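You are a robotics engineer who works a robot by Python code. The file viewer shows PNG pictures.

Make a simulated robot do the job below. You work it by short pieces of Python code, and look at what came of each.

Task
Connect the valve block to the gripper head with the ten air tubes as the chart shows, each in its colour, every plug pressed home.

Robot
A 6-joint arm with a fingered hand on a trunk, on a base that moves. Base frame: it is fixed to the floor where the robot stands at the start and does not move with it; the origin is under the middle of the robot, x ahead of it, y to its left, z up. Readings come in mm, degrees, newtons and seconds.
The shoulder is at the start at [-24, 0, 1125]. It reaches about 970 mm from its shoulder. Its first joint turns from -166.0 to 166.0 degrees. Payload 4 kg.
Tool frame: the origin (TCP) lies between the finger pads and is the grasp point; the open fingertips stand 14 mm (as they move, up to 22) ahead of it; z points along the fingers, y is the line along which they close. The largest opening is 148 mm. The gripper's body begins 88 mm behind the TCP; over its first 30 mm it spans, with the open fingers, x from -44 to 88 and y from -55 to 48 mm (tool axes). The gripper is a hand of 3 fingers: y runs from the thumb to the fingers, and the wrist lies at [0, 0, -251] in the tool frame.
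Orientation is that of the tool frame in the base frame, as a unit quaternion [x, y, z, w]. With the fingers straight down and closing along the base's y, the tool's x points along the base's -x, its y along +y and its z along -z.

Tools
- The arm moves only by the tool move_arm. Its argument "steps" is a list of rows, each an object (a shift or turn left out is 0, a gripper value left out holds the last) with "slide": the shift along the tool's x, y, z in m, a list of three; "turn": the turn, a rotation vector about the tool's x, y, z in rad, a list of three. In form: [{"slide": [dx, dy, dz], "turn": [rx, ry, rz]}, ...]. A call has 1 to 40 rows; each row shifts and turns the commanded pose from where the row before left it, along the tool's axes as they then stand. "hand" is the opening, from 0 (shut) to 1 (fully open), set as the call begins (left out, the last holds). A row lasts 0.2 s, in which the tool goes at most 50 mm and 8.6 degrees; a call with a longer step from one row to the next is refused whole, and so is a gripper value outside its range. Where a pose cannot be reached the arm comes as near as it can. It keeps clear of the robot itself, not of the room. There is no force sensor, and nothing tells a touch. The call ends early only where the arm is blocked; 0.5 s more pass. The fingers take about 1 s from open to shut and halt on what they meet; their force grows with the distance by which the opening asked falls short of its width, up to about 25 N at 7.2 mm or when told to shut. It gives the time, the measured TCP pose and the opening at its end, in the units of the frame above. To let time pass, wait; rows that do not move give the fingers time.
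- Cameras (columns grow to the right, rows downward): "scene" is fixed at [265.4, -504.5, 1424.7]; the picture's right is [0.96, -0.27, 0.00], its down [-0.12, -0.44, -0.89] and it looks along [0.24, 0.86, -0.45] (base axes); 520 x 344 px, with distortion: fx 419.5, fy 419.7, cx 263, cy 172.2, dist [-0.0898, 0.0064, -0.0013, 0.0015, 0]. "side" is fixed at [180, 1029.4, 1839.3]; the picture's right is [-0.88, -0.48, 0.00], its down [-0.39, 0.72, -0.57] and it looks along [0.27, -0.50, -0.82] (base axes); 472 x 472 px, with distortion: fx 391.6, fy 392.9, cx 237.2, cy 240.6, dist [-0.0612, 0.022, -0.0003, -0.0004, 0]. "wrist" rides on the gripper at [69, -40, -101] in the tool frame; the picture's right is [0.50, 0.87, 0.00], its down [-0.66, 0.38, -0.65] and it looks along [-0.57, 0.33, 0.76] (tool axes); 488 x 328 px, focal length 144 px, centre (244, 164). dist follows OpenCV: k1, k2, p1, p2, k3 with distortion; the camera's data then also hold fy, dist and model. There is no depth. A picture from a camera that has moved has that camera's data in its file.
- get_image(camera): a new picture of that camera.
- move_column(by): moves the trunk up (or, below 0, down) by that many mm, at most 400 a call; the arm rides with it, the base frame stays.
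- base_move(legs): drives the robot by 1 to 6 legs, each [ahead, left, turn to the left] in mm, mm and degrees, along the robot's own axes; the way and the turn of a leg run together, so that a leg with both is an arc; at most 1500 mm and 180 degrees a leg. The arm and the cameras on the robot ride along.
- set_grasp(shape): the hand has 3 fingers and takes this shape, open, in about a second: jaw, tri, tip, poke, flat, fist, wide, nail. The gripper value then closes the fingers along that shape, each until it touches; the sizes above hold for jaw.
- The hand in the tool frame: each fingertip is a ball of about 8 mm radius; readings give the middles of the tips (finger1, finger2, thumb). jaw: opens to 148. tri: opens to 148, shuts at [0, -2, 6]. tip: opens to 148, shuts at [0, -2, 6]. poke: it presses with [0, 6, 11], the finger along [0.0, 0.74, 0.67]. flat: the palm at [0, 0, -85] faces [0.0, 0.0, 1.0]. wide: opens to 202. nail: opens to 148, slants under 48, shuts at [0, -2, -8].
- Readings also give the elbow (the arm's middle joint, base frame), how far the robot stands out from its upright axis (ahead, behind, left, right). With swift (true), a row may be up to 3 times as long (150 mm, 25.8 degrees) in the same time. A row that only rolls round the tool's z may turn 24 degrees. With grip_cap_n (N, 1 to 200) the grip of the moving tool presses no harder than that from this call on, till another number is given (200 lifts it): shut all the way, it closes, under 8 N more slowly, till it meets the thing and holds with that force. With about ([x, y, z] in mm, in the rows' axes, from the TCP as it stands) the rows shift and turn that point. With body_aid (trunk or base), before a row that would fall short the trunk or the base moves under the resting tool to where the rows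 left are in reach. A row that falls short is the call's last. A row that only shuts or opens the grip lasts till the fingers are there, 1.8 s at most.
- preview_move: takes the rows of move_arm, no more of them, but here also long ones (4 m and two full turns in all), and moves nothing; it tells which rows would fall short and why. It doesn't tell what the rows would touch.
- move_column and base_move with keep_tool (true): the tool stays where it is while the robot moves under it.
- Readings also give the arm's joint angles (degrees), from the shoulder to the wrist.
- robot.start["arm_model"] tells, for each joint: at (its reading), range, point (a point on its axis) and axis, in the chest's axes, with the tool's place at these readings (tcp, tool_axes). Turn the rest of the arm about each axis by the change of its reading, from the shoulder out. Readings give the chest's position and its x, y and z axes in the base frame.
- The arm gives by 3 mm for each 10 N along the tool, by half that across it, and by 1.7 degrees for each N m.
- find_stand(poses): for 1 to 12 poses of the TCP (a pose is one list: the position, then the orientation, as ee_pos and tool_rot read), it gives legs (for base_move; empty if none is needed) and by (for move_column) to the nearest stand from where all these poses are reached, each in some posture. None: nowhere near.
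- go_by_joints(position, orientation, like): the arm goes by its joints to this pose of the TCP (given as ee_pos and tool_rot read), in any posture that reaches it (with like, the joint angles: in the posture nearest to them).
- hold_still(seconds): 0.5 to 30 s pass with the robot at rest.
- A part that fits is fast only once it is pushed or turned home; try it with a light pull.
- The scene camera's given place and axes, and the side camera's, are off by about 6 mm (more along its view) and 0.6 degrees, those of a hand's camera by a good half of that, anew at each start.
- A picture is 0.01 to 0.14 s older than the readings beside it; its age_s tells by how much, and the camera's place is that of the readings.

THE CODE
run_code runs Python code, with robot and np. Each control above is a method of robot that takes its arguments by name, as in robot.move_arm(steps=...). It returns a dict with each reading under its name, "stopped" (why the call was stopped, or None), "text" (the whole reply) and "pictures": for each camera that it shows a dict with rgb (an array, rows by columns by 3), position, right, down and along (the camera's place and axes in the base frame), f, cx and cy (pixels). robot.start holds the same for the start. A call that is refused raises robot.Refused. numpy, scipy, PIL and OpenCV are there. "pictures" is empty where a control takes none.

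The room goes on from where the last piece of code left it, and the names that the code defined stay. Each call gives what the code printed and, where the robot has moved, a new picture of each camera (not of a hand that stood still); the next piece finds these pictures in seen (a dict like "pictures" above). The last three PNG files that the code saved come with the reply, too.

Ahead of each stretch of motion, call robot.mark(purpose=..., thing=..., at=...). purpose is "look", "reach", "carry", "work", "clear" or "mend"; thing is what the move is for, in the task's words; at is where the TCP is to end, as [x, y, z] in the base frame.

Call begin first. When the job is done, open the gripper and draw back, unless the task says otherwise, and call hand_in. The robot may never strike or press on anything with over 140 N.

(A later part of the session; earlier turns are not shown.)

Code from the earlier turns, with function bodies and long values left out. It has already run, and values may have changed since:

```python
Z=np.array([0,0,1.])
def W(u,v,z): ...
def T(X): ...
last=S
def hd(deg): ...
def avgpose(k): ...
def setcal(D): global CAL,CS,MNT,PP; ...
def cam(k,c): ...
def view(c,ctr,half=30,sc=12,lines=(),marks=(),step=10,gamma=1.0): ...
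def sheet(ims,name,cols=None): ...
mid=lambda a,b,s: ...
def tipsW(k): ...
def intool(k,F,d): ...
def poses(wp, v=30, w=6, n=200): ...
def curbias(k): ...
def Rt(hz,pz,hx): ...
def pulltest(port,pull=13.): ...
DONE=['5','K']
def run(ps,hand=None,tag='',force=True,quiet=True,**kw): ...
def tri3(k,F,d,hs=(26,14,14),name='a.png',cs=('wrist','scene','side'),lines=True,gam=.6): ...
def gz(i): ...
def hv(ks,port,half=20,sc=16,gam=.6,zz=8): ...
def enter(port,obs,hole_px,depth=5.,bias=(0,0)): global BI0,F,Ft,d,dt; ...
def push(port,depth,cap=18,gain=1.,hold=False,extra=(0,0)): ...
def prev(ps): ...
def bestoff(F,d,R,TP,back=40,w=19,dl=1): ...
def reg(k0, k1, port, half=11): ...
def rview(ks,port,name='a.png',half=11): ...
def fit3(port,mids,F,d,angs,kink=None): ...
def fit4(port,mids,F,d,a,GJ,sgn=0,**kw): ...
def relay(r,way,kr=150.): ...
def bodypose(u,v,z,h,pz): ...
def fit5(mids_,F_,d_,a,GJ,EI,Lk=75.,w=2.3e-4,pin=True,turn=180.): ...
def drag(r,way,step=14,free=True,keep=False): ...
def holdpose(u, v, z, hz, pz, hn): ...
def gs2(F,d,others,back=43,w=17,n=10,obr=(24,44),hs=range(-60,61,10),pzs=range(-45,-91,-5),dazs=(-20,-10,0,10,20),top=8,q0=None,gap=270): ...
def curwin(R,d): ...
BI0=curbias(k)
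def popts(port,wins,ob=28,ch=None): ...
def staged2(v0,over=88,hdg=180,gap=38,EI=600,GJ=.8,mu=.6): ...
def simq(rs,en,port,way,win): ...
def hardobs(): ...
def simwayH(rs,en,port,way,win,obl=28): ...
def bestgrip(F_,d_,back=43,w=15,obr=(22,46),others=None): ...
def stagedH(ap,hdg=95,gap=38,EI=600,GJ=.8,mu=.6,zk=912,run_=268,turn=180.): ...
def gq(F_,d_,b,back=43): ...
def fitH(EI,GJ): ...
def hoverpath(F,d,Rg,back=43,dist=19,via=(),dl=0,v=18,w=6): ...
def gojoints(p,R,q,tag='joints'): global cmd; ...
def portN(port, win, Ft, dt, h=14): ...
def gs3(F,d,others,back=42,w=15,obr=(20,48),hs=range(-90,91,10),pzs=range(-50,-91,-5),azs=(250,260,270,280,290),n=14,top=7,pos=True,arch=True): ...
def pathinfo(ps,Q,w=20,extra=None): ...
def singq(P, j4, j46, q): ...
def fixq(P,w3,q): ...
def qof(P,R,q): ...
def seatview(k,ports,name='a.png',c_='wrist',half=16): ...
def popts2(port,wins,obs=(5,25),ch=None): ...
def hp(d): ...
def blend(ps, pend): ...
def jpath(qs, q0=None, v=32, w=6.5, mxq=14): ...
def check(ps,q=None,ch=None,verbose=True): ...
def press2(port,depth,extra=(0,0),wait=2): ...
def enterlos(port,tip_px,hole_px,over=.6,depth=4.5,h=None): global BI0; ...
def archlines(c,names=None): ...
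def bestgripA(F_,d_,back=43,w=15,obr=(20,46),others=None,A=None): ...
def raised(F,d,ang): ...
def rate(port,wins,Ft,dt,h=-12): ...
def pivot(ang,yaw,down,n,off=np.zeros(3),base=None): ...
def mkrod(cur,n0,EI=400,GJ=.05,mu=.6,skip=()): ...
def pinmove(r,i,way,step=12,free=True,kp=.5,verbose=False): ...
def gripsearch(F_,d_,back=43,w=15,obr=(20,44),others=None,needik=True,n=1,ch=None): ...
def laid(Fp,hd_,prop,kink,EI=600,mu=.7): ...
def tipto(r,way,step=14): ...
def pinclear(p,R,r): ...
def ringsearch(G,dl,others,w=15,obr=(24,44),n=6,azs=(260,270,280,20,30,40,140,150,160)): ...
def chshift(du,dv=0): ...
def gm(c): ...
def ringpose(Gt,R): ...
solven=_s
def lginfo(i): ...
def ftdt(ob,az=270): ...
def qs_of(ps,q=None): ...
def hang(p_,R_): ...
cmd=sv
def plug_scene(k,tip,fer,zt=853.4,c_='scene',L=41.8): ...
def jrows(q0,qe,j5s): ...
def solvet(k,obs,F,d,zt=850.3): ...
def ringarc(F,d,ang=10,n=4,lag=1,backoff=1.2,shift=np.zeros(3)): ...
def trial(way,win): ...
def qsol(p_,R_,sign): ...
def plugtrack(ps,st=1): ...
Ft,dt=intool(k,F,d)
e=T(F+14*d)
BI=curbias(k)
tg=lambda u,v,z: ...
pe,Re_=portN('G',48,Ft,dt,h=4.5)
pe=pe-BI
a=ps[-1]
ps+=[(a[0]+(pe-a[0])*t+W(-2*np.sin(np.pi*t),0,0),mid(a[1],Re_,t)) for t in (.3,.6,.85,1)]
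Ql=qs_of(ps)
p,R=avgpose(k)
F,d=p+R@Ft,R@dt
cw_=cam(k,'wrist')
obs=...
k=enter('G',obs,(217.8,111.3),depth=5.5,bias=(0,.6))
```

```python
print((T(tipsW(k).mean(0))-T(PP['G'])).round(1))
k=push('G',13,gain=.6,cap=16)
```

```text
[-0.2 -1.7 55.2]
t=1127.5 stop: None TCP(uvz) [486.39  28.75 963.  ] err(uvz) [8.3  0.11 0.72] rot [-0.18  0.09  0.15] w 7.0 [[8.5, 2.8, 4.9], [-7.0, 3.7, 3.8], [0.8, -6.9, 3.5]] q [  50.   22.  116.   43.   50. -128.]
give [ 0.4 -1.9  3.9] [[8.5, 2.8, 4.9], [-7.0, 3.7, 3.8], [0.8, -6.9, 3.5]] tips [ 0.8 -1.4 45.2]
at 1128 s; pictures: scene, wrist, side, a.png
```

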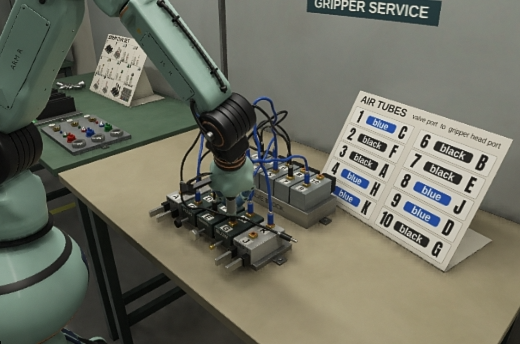

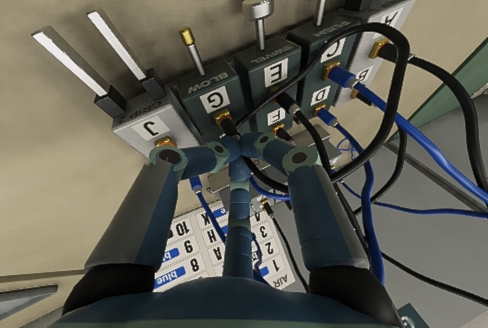

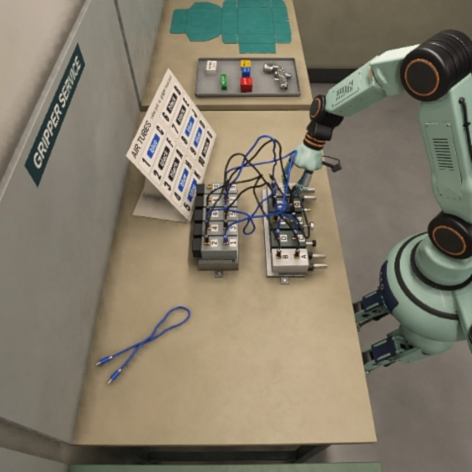

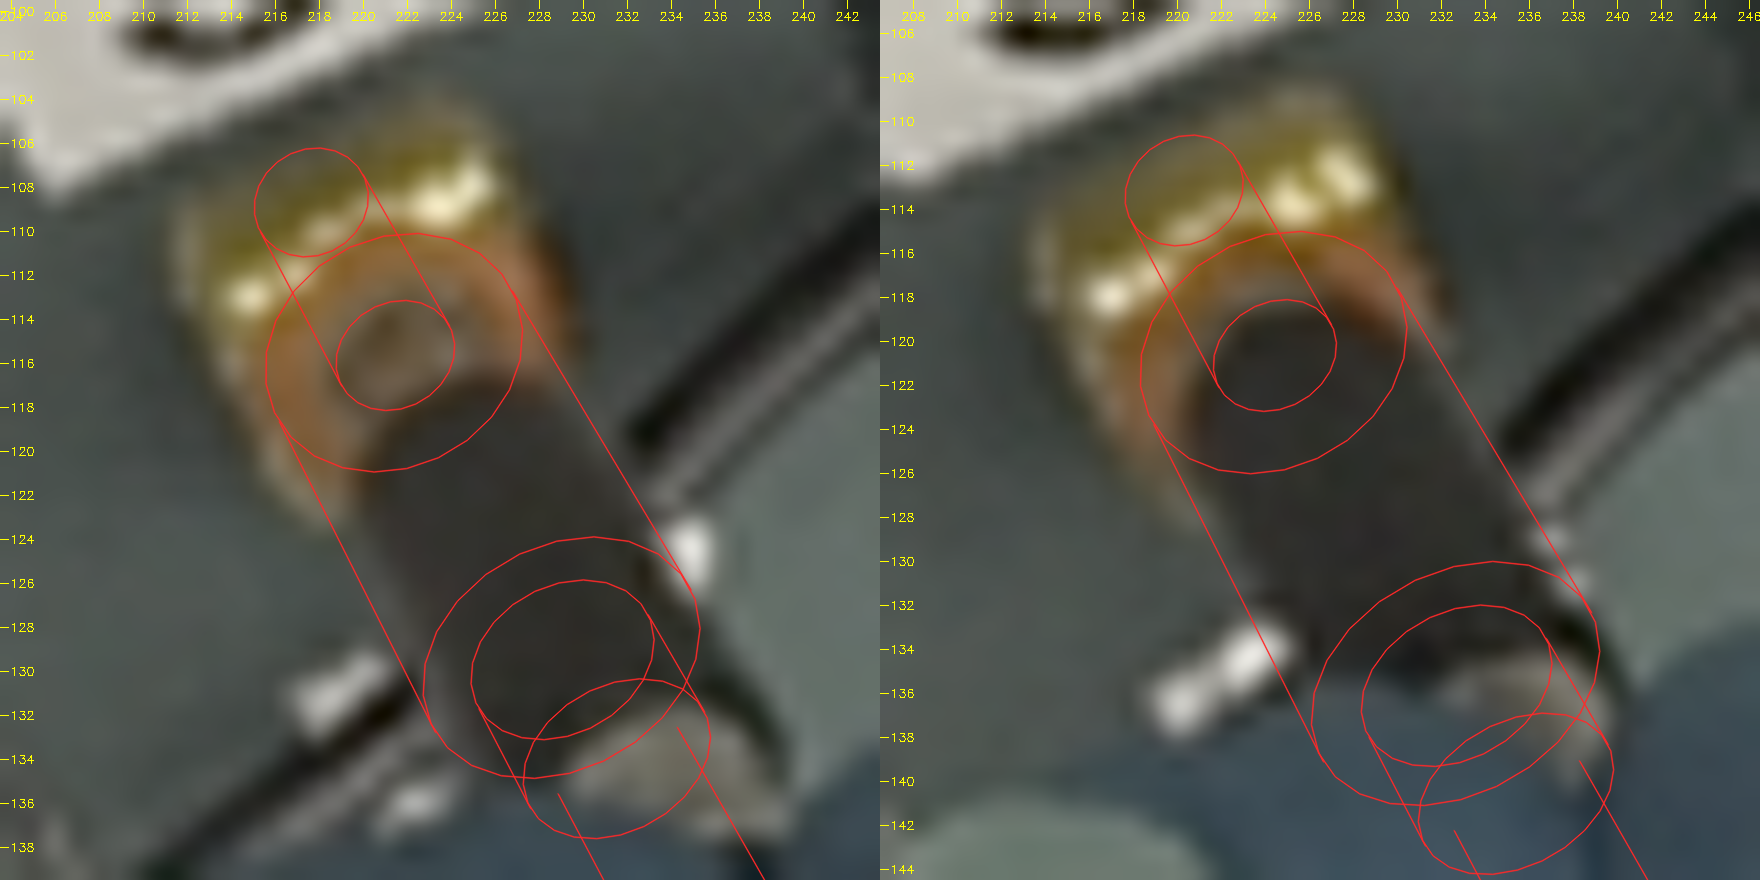

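```python
ps=pivot(7,0,7,4,off=W(-.5,1.8,0))
k1=k; k=run(ps,hand=0,tag='pivG2',grip_cap_n=18)
print('give',T(curbias(k)-BI0).round(1),last['fingertips'],'tips',(T(tipsW(k).mean(0))-T(PP['G'])).round(1)); hv([k1,k],'G',sc=22)
```

```text
t=1128.6 stop: None TCP(uvz) [486.64  30.21 957.4 ] err(uvz) [ 8.64 -0.68  1.86] rot [-0.06 -0.28  0.18] w 6.8 [[8.5, 2.8, 4.9], [-7.0, 3.7, 3.8], [0.8, -6.9, 3.5]] q [  47.   20.  117.   37.   45. -120.]
give [ 0.8 -3.2  6. ] [[8.5, 2.8, 4.9], [-7.0, 3.7, 3.8], [0.8, -6.9, 3.5]] tips [ 0.8 -0.8 40.4]
at 1129 s; pictures: scene, wrist, side, a.png
```

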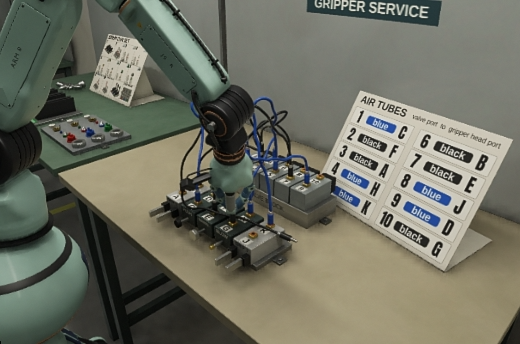

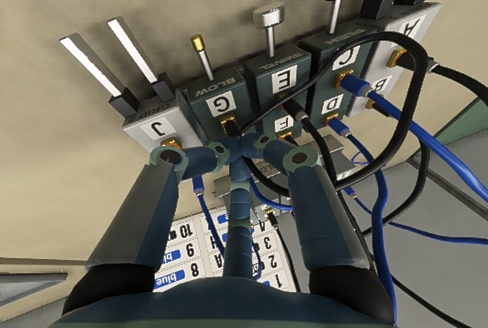

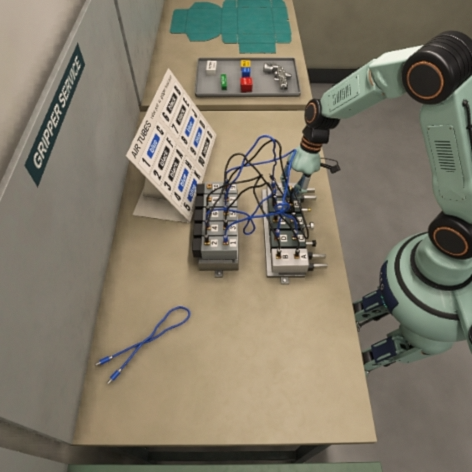

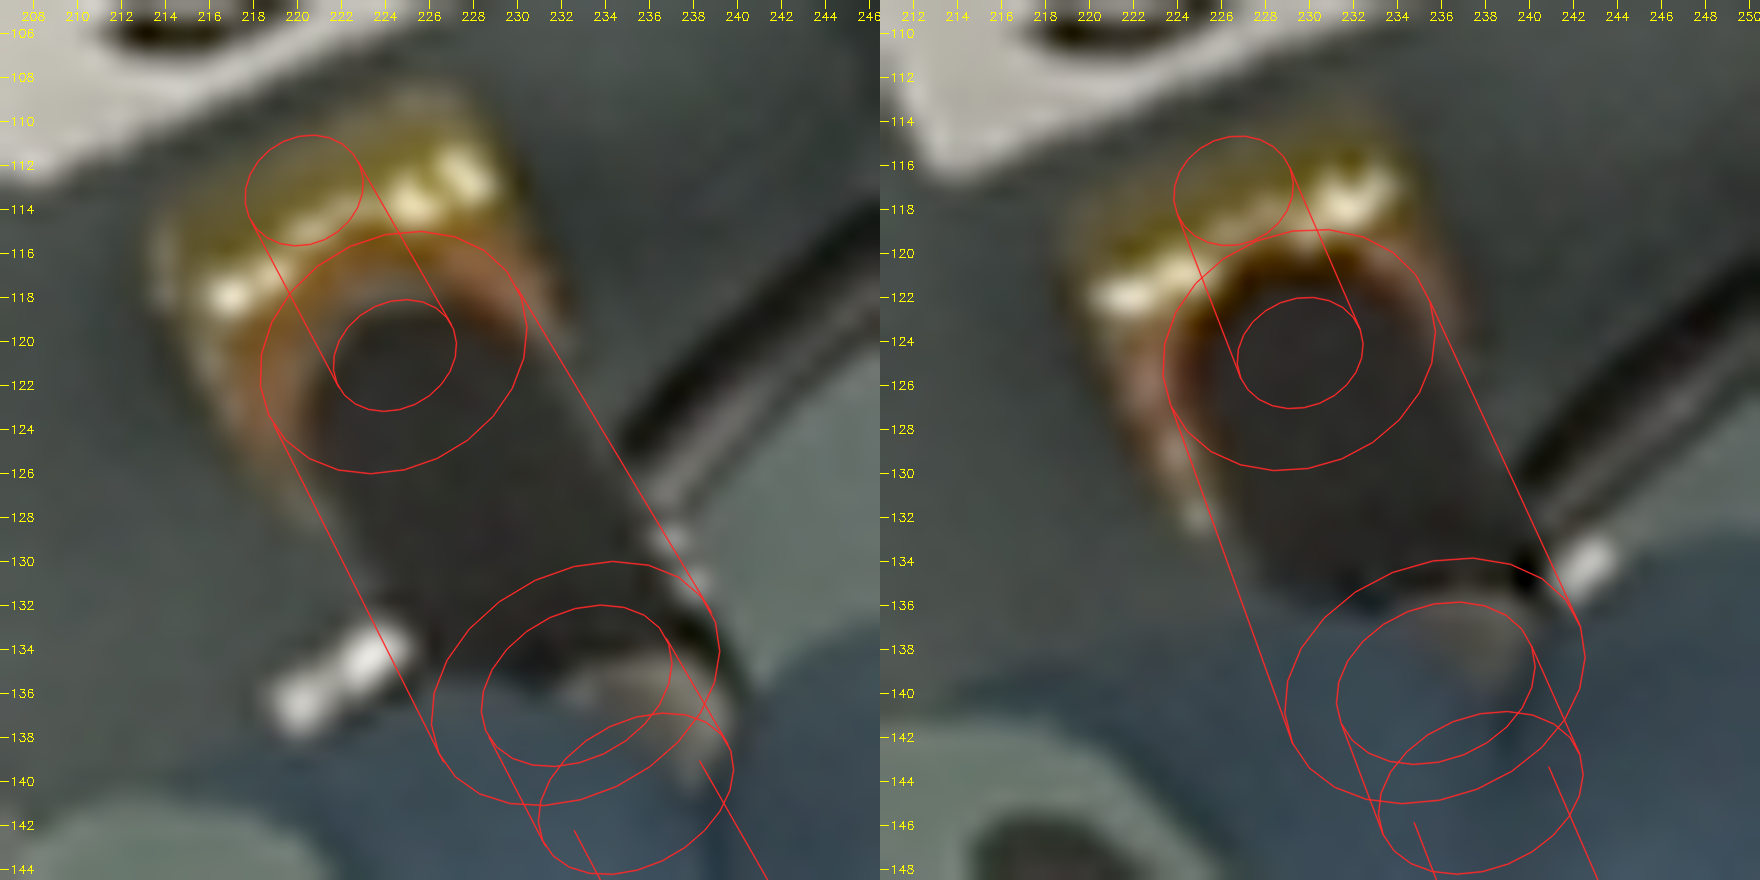

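```python
k=press2('G',5,extra=(0,.5),wait=0)
```

```text
t=1129.3 stop: None TCP(uvz) [486.79  29.67 955.9 ] err(uvz) [ 8.79 -1.73  5.36] rot [-0.13 -0.37  0.16] w 7.5 [[7.5, 4.5, 4.2], [-6.6, 5.5, 3.7], [0.3, -6.0, 2.8]] q [  47.   21.  117.   37.   45. -120.]
give [ 1.  -4.1  9.7] [[7.5, 4.5, 4.2], [-6.6, 5.5, 3.7], [0.3, -6.0, 2.8]] tips [ 2.2 -0.6 40. ]
at 1129 s; pictures: scene, wrist, side, a.png
```

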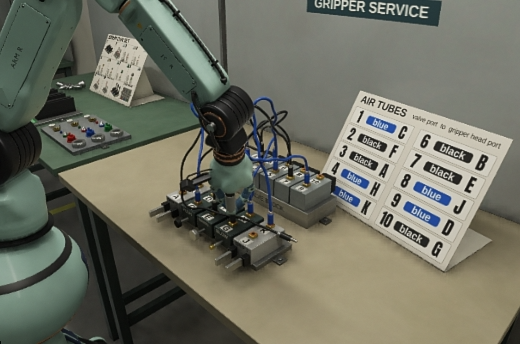

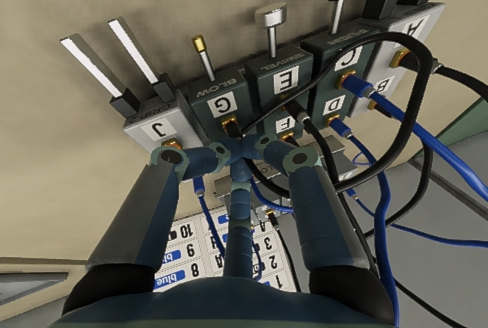

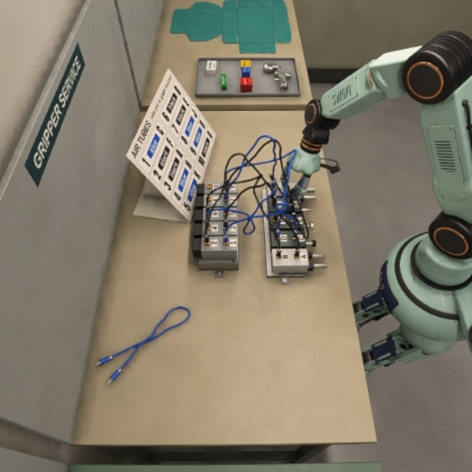

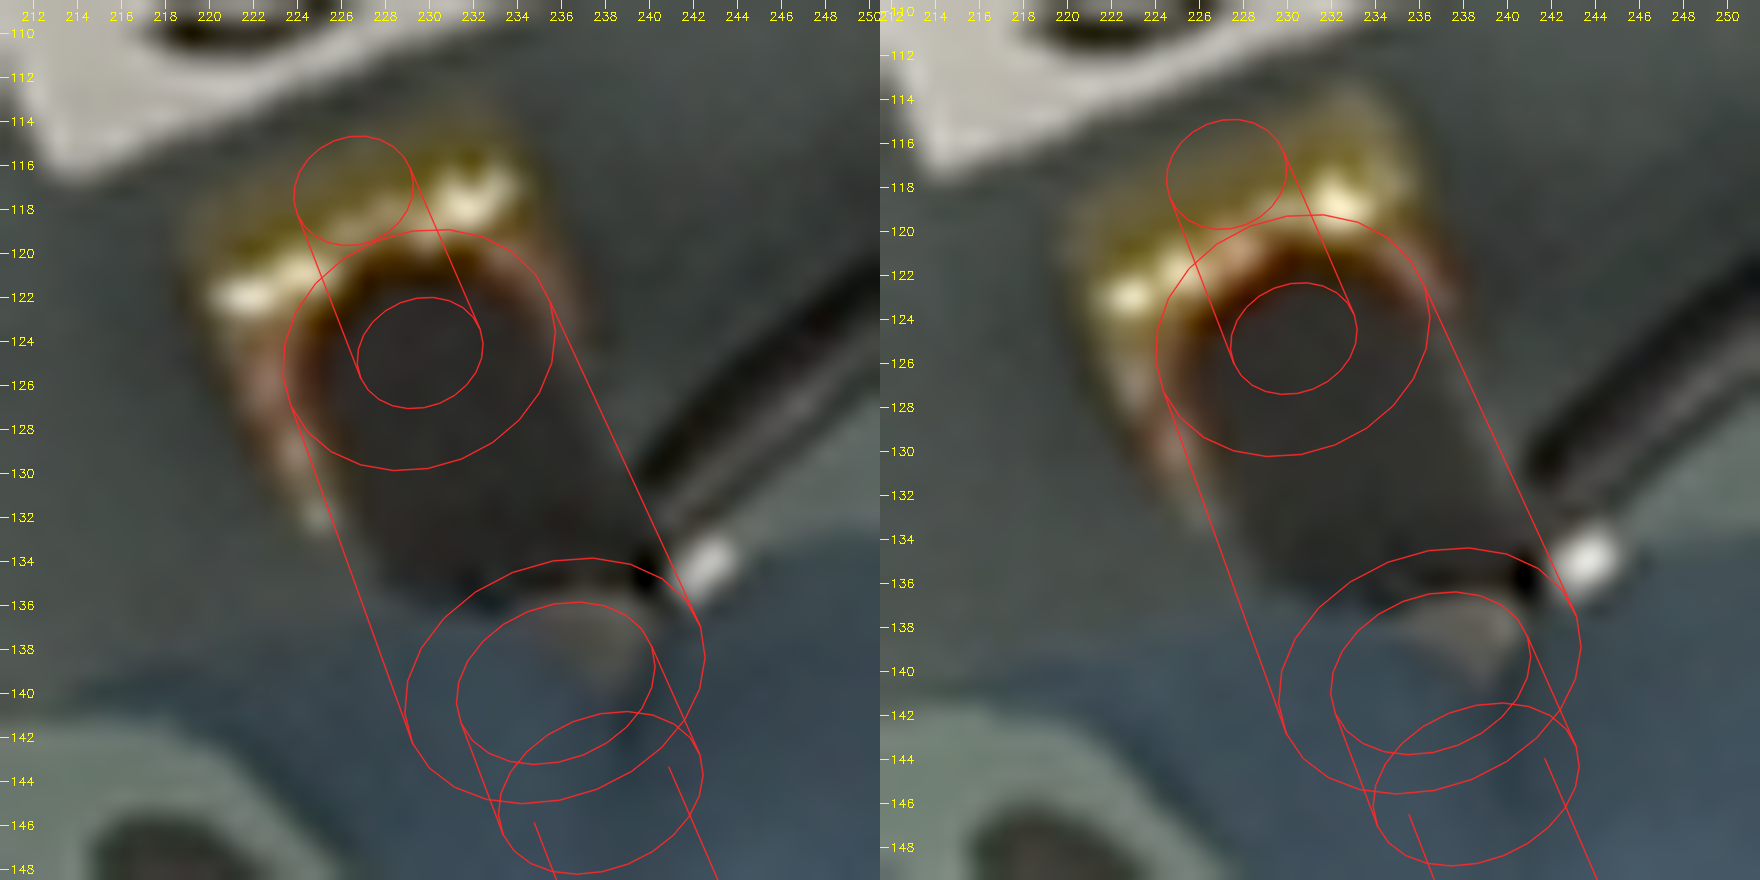

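```python
p,R=cmd; k1=k
robot.mark(purpose='work',thing='light pull on the plug in port G',at=[float(x) for x in p+BI+Z*17])
k=run([(p+Z*t+W(-.5,-2.6,0)*min(1,t/10),R) for t in (5,10,13.5,15.5,17)],tag='pullG'); print('give',T(curbias(k)-BI0).round(1),(T(tipsW(k).mean(0))-T(PP['G'])).round(1)); hv([k1,k],'G',sc=22)
```

```text
t=1130.6 stop: None TCP(uvz) [485.8   29.53 964.2 ] err(uvz) [ 8.3   0.74 -3.34] rot [0.06 0.05 0.24] w 6.5 [[7.9, 2.9, 5.6], [-7.2, 4.2, 3.7], [0.4, -5.9, 4.3]] q [  47.   20.  117.   36.   46. -119.]
give [ 0.8 -0.8 -0.1] [ 1.1 -0.3 46. ]
at 1131 s; pictures: scene, wrist, side, a.png
```

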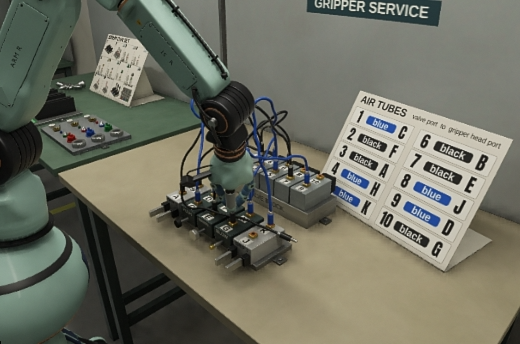

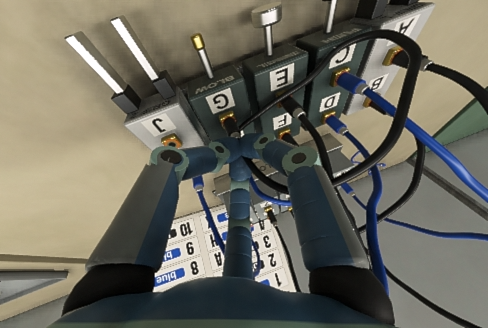

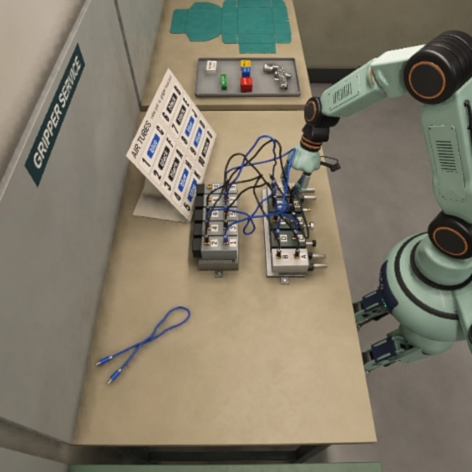

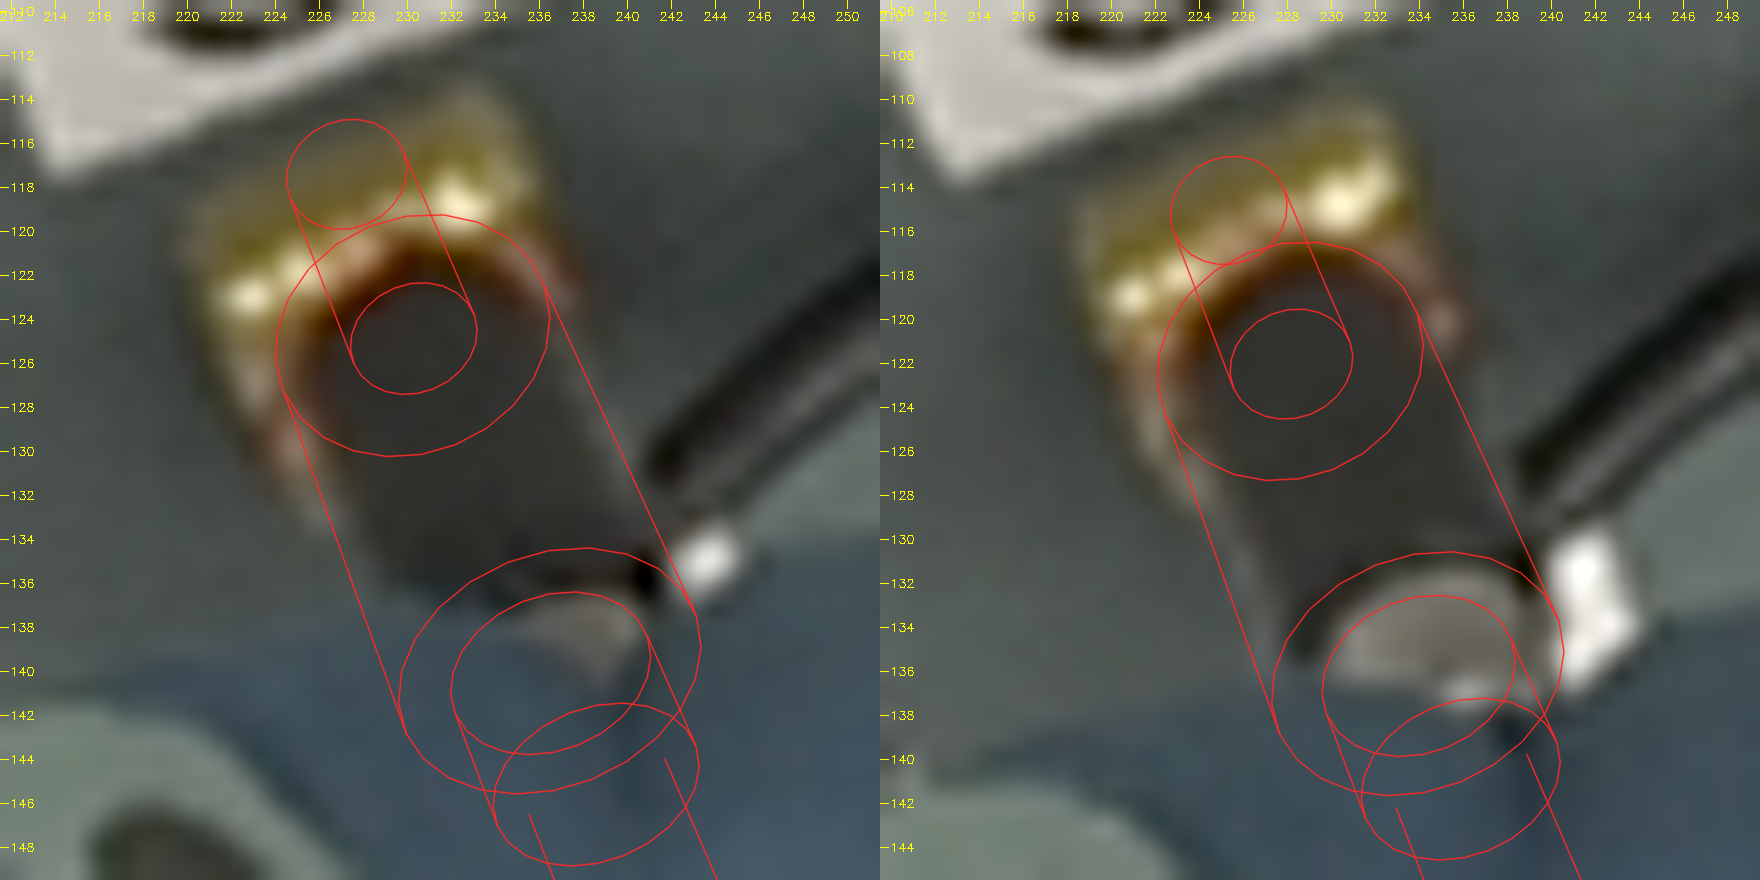

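```python
k1=k; k=pulltest('G',3); print((T(tipsW(k).mean(0))-T(PP['G'])).round(1)); hv([k1,k],'G',sc=22)
```

```text
t=1131.4 stop: None TCP(uvz) [486.1   30.06 965.2 ] err(uvz) [ 8.59  1.26 -5.34] rot [0.06 0.05 0.24] w 6.0 [[8.4, 1.6, 5.2], [-6.9, 4.5, 4.9], [0.4, -5.9, 4.3]] q [  47.   20.  117.   36.   46. -119.]
pull give [ 0.7 -0.6 -2.3]
[ 0.6 -0.1 46.5]
at 1131 s; pictures: scene, wrist, side, a.png
```

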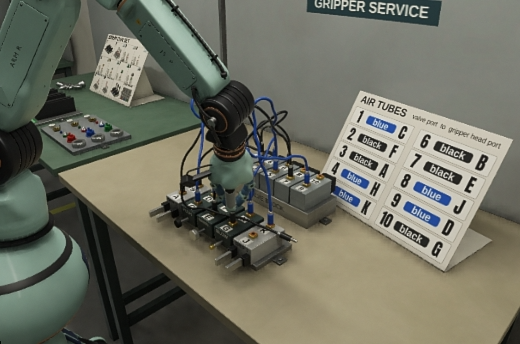

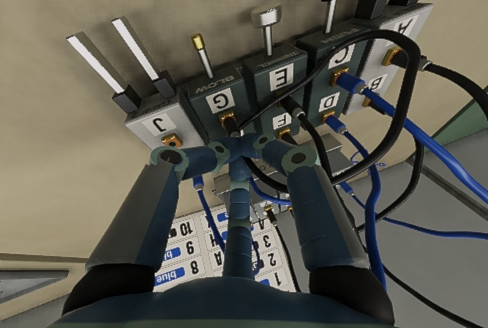

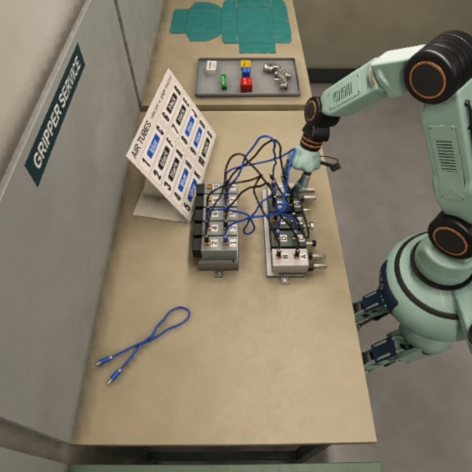

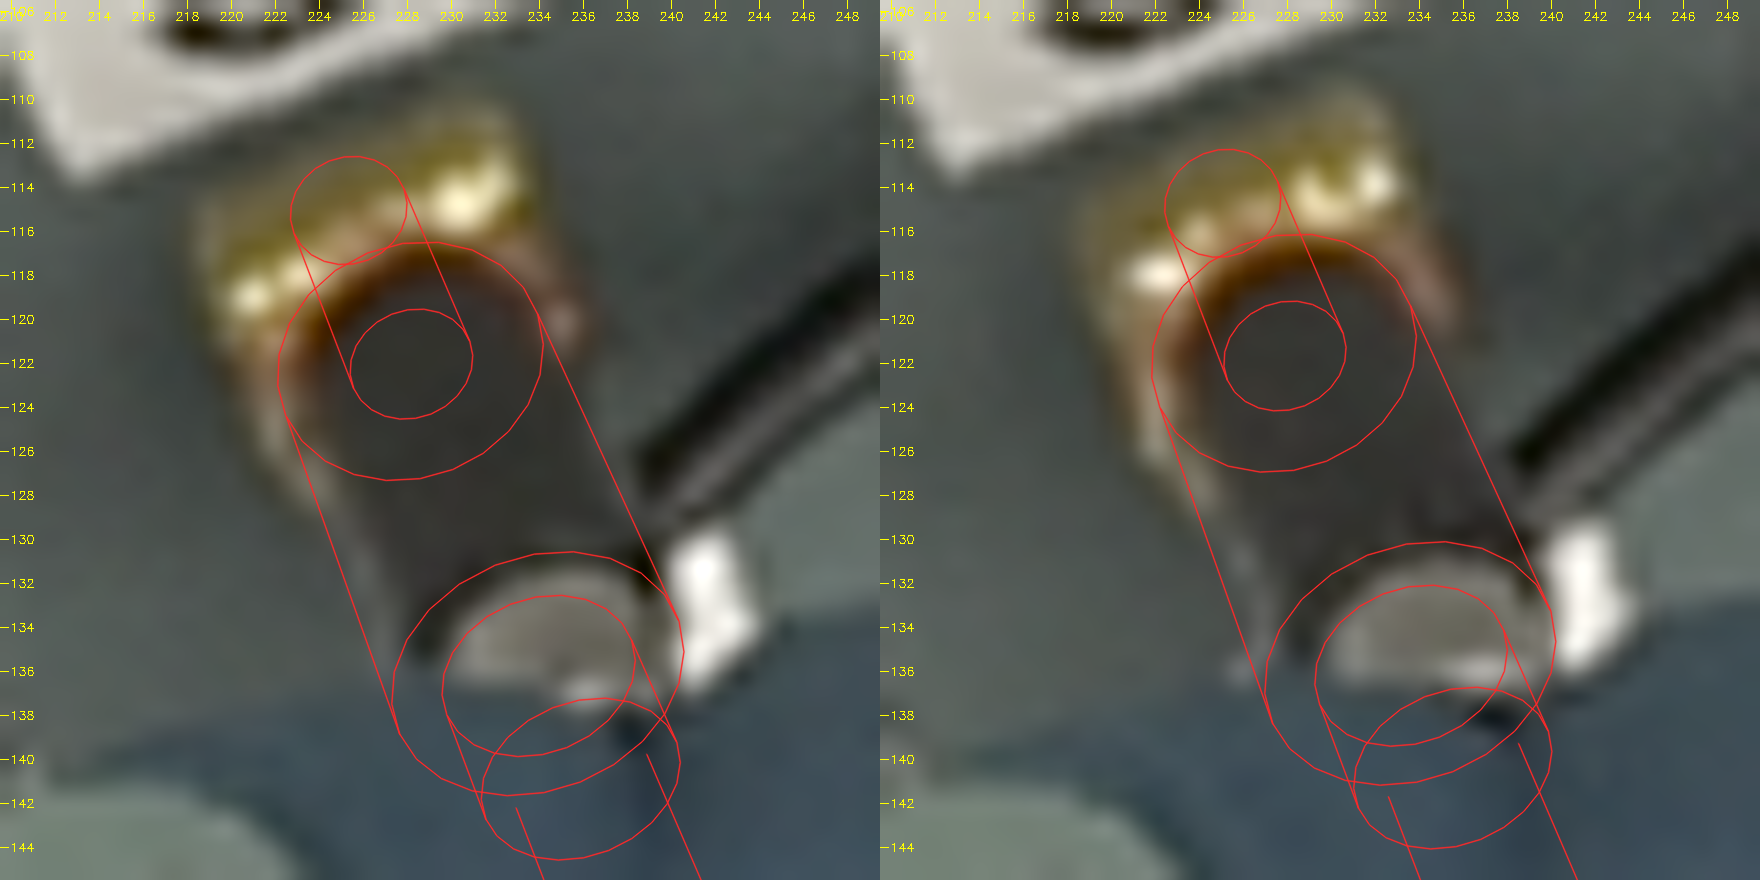

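```python
DONE.append('G'); p,R=cmd; sv=cmd; p0=p-Z*2.8; cmd=(p0,R); BI=BI0.copy()
Rv=Rt(350,-68,150); 
ps=[(p0,R),(p0,R)]+poses([(p0+hd(230)*22+Z*3,R),(p0+hd(235)*55+Z*10,R),(W(440,-70,985)-BI,Rv)],v=24,w=5); cmd=sv
Ql=qs_of(ps); print(Ql[::2].round().astype(int).tolist()); pathinfo(ps,Ql,w=25); prev(ps)
```

```text
[[47, 20, 117, 36, 46, -119], [49, 20, 117, 35, 47, -120], [55, 21, 114, 33, 51, -123], [57, 19, 115, 34, 46, -132], [58, 17, 119, 39, 38, -143], [58, 15, 122, 46, 32, -155]]
rows 12 hard [6, 6, 12, 22, 40, 53, 57, 60, 62, 62, 61, 61]
tubes [-19, -19, -15, -5, 10, 25, 33, 37, 39, 39, 39, 38]
tcp [[485, 31, 964], [478, 22, 966], [453, -16, 974], [444, -47, 981], [441, -61, 984], [440, -69, 985]]
preview: every row is in reach | fingertips at the last pose, as now bent (base frame): [[413.0, 156.0, 978.0], [427.0, 157.0, 984.0], [420.0, 146.0, 981.0]]
at 1131 s; pictures: scene, wrist, side
```

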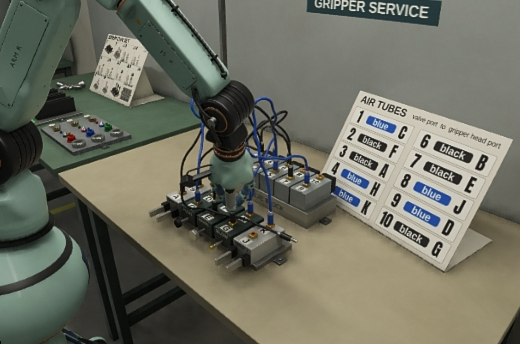

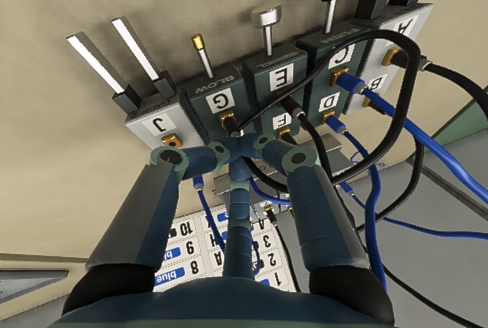

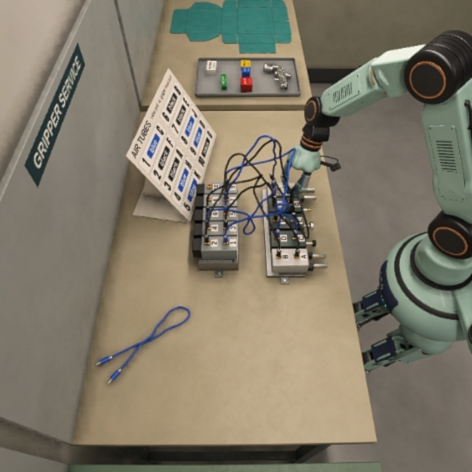

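```python
cmd=(p0,R); ps=[(p0,R),(p0,R)]+poses([(p0+hd(230)*22+Z*3,R),(p0+hd(235)*55+Z*10,R),(W(442,-55,985)-BI,R)],v=24,w=5); cmd=sv
robot.mark(purpose='clear',thing='let go of the black tube at port G',at=[float(x) for x in ps[-1][0]+BI])
k=run(ps,hand=25/148,tag='offG',grip_cap_n=14)
sheet([view(cam(k,'scene'),(245,215),75,6,gamma=.7,step=10),view(cam(k,'side'),(295,205),45,10,gamma=.7,step=10),view(cam(k,'wrist'),(290,150),150,3,gamma=.6,step=20)],'a.png',2)
```

```text
t=1133.4 stop: None TCP(uvz) [443.36 -55.7  983.7 ] err(uvz) [ 9.11  1.15 -4.92] rot [ 0.08 -0.1   0.22] w 24.6 [[17.8, 10.2, 6.2], [-16.8, 10.1, 6.2], [0.2, -20.0, 5.3]] q [  58.   24.  108.   31.   55. -124.]
at 1133 s; pictures: scene, wrist, side, a.png
```

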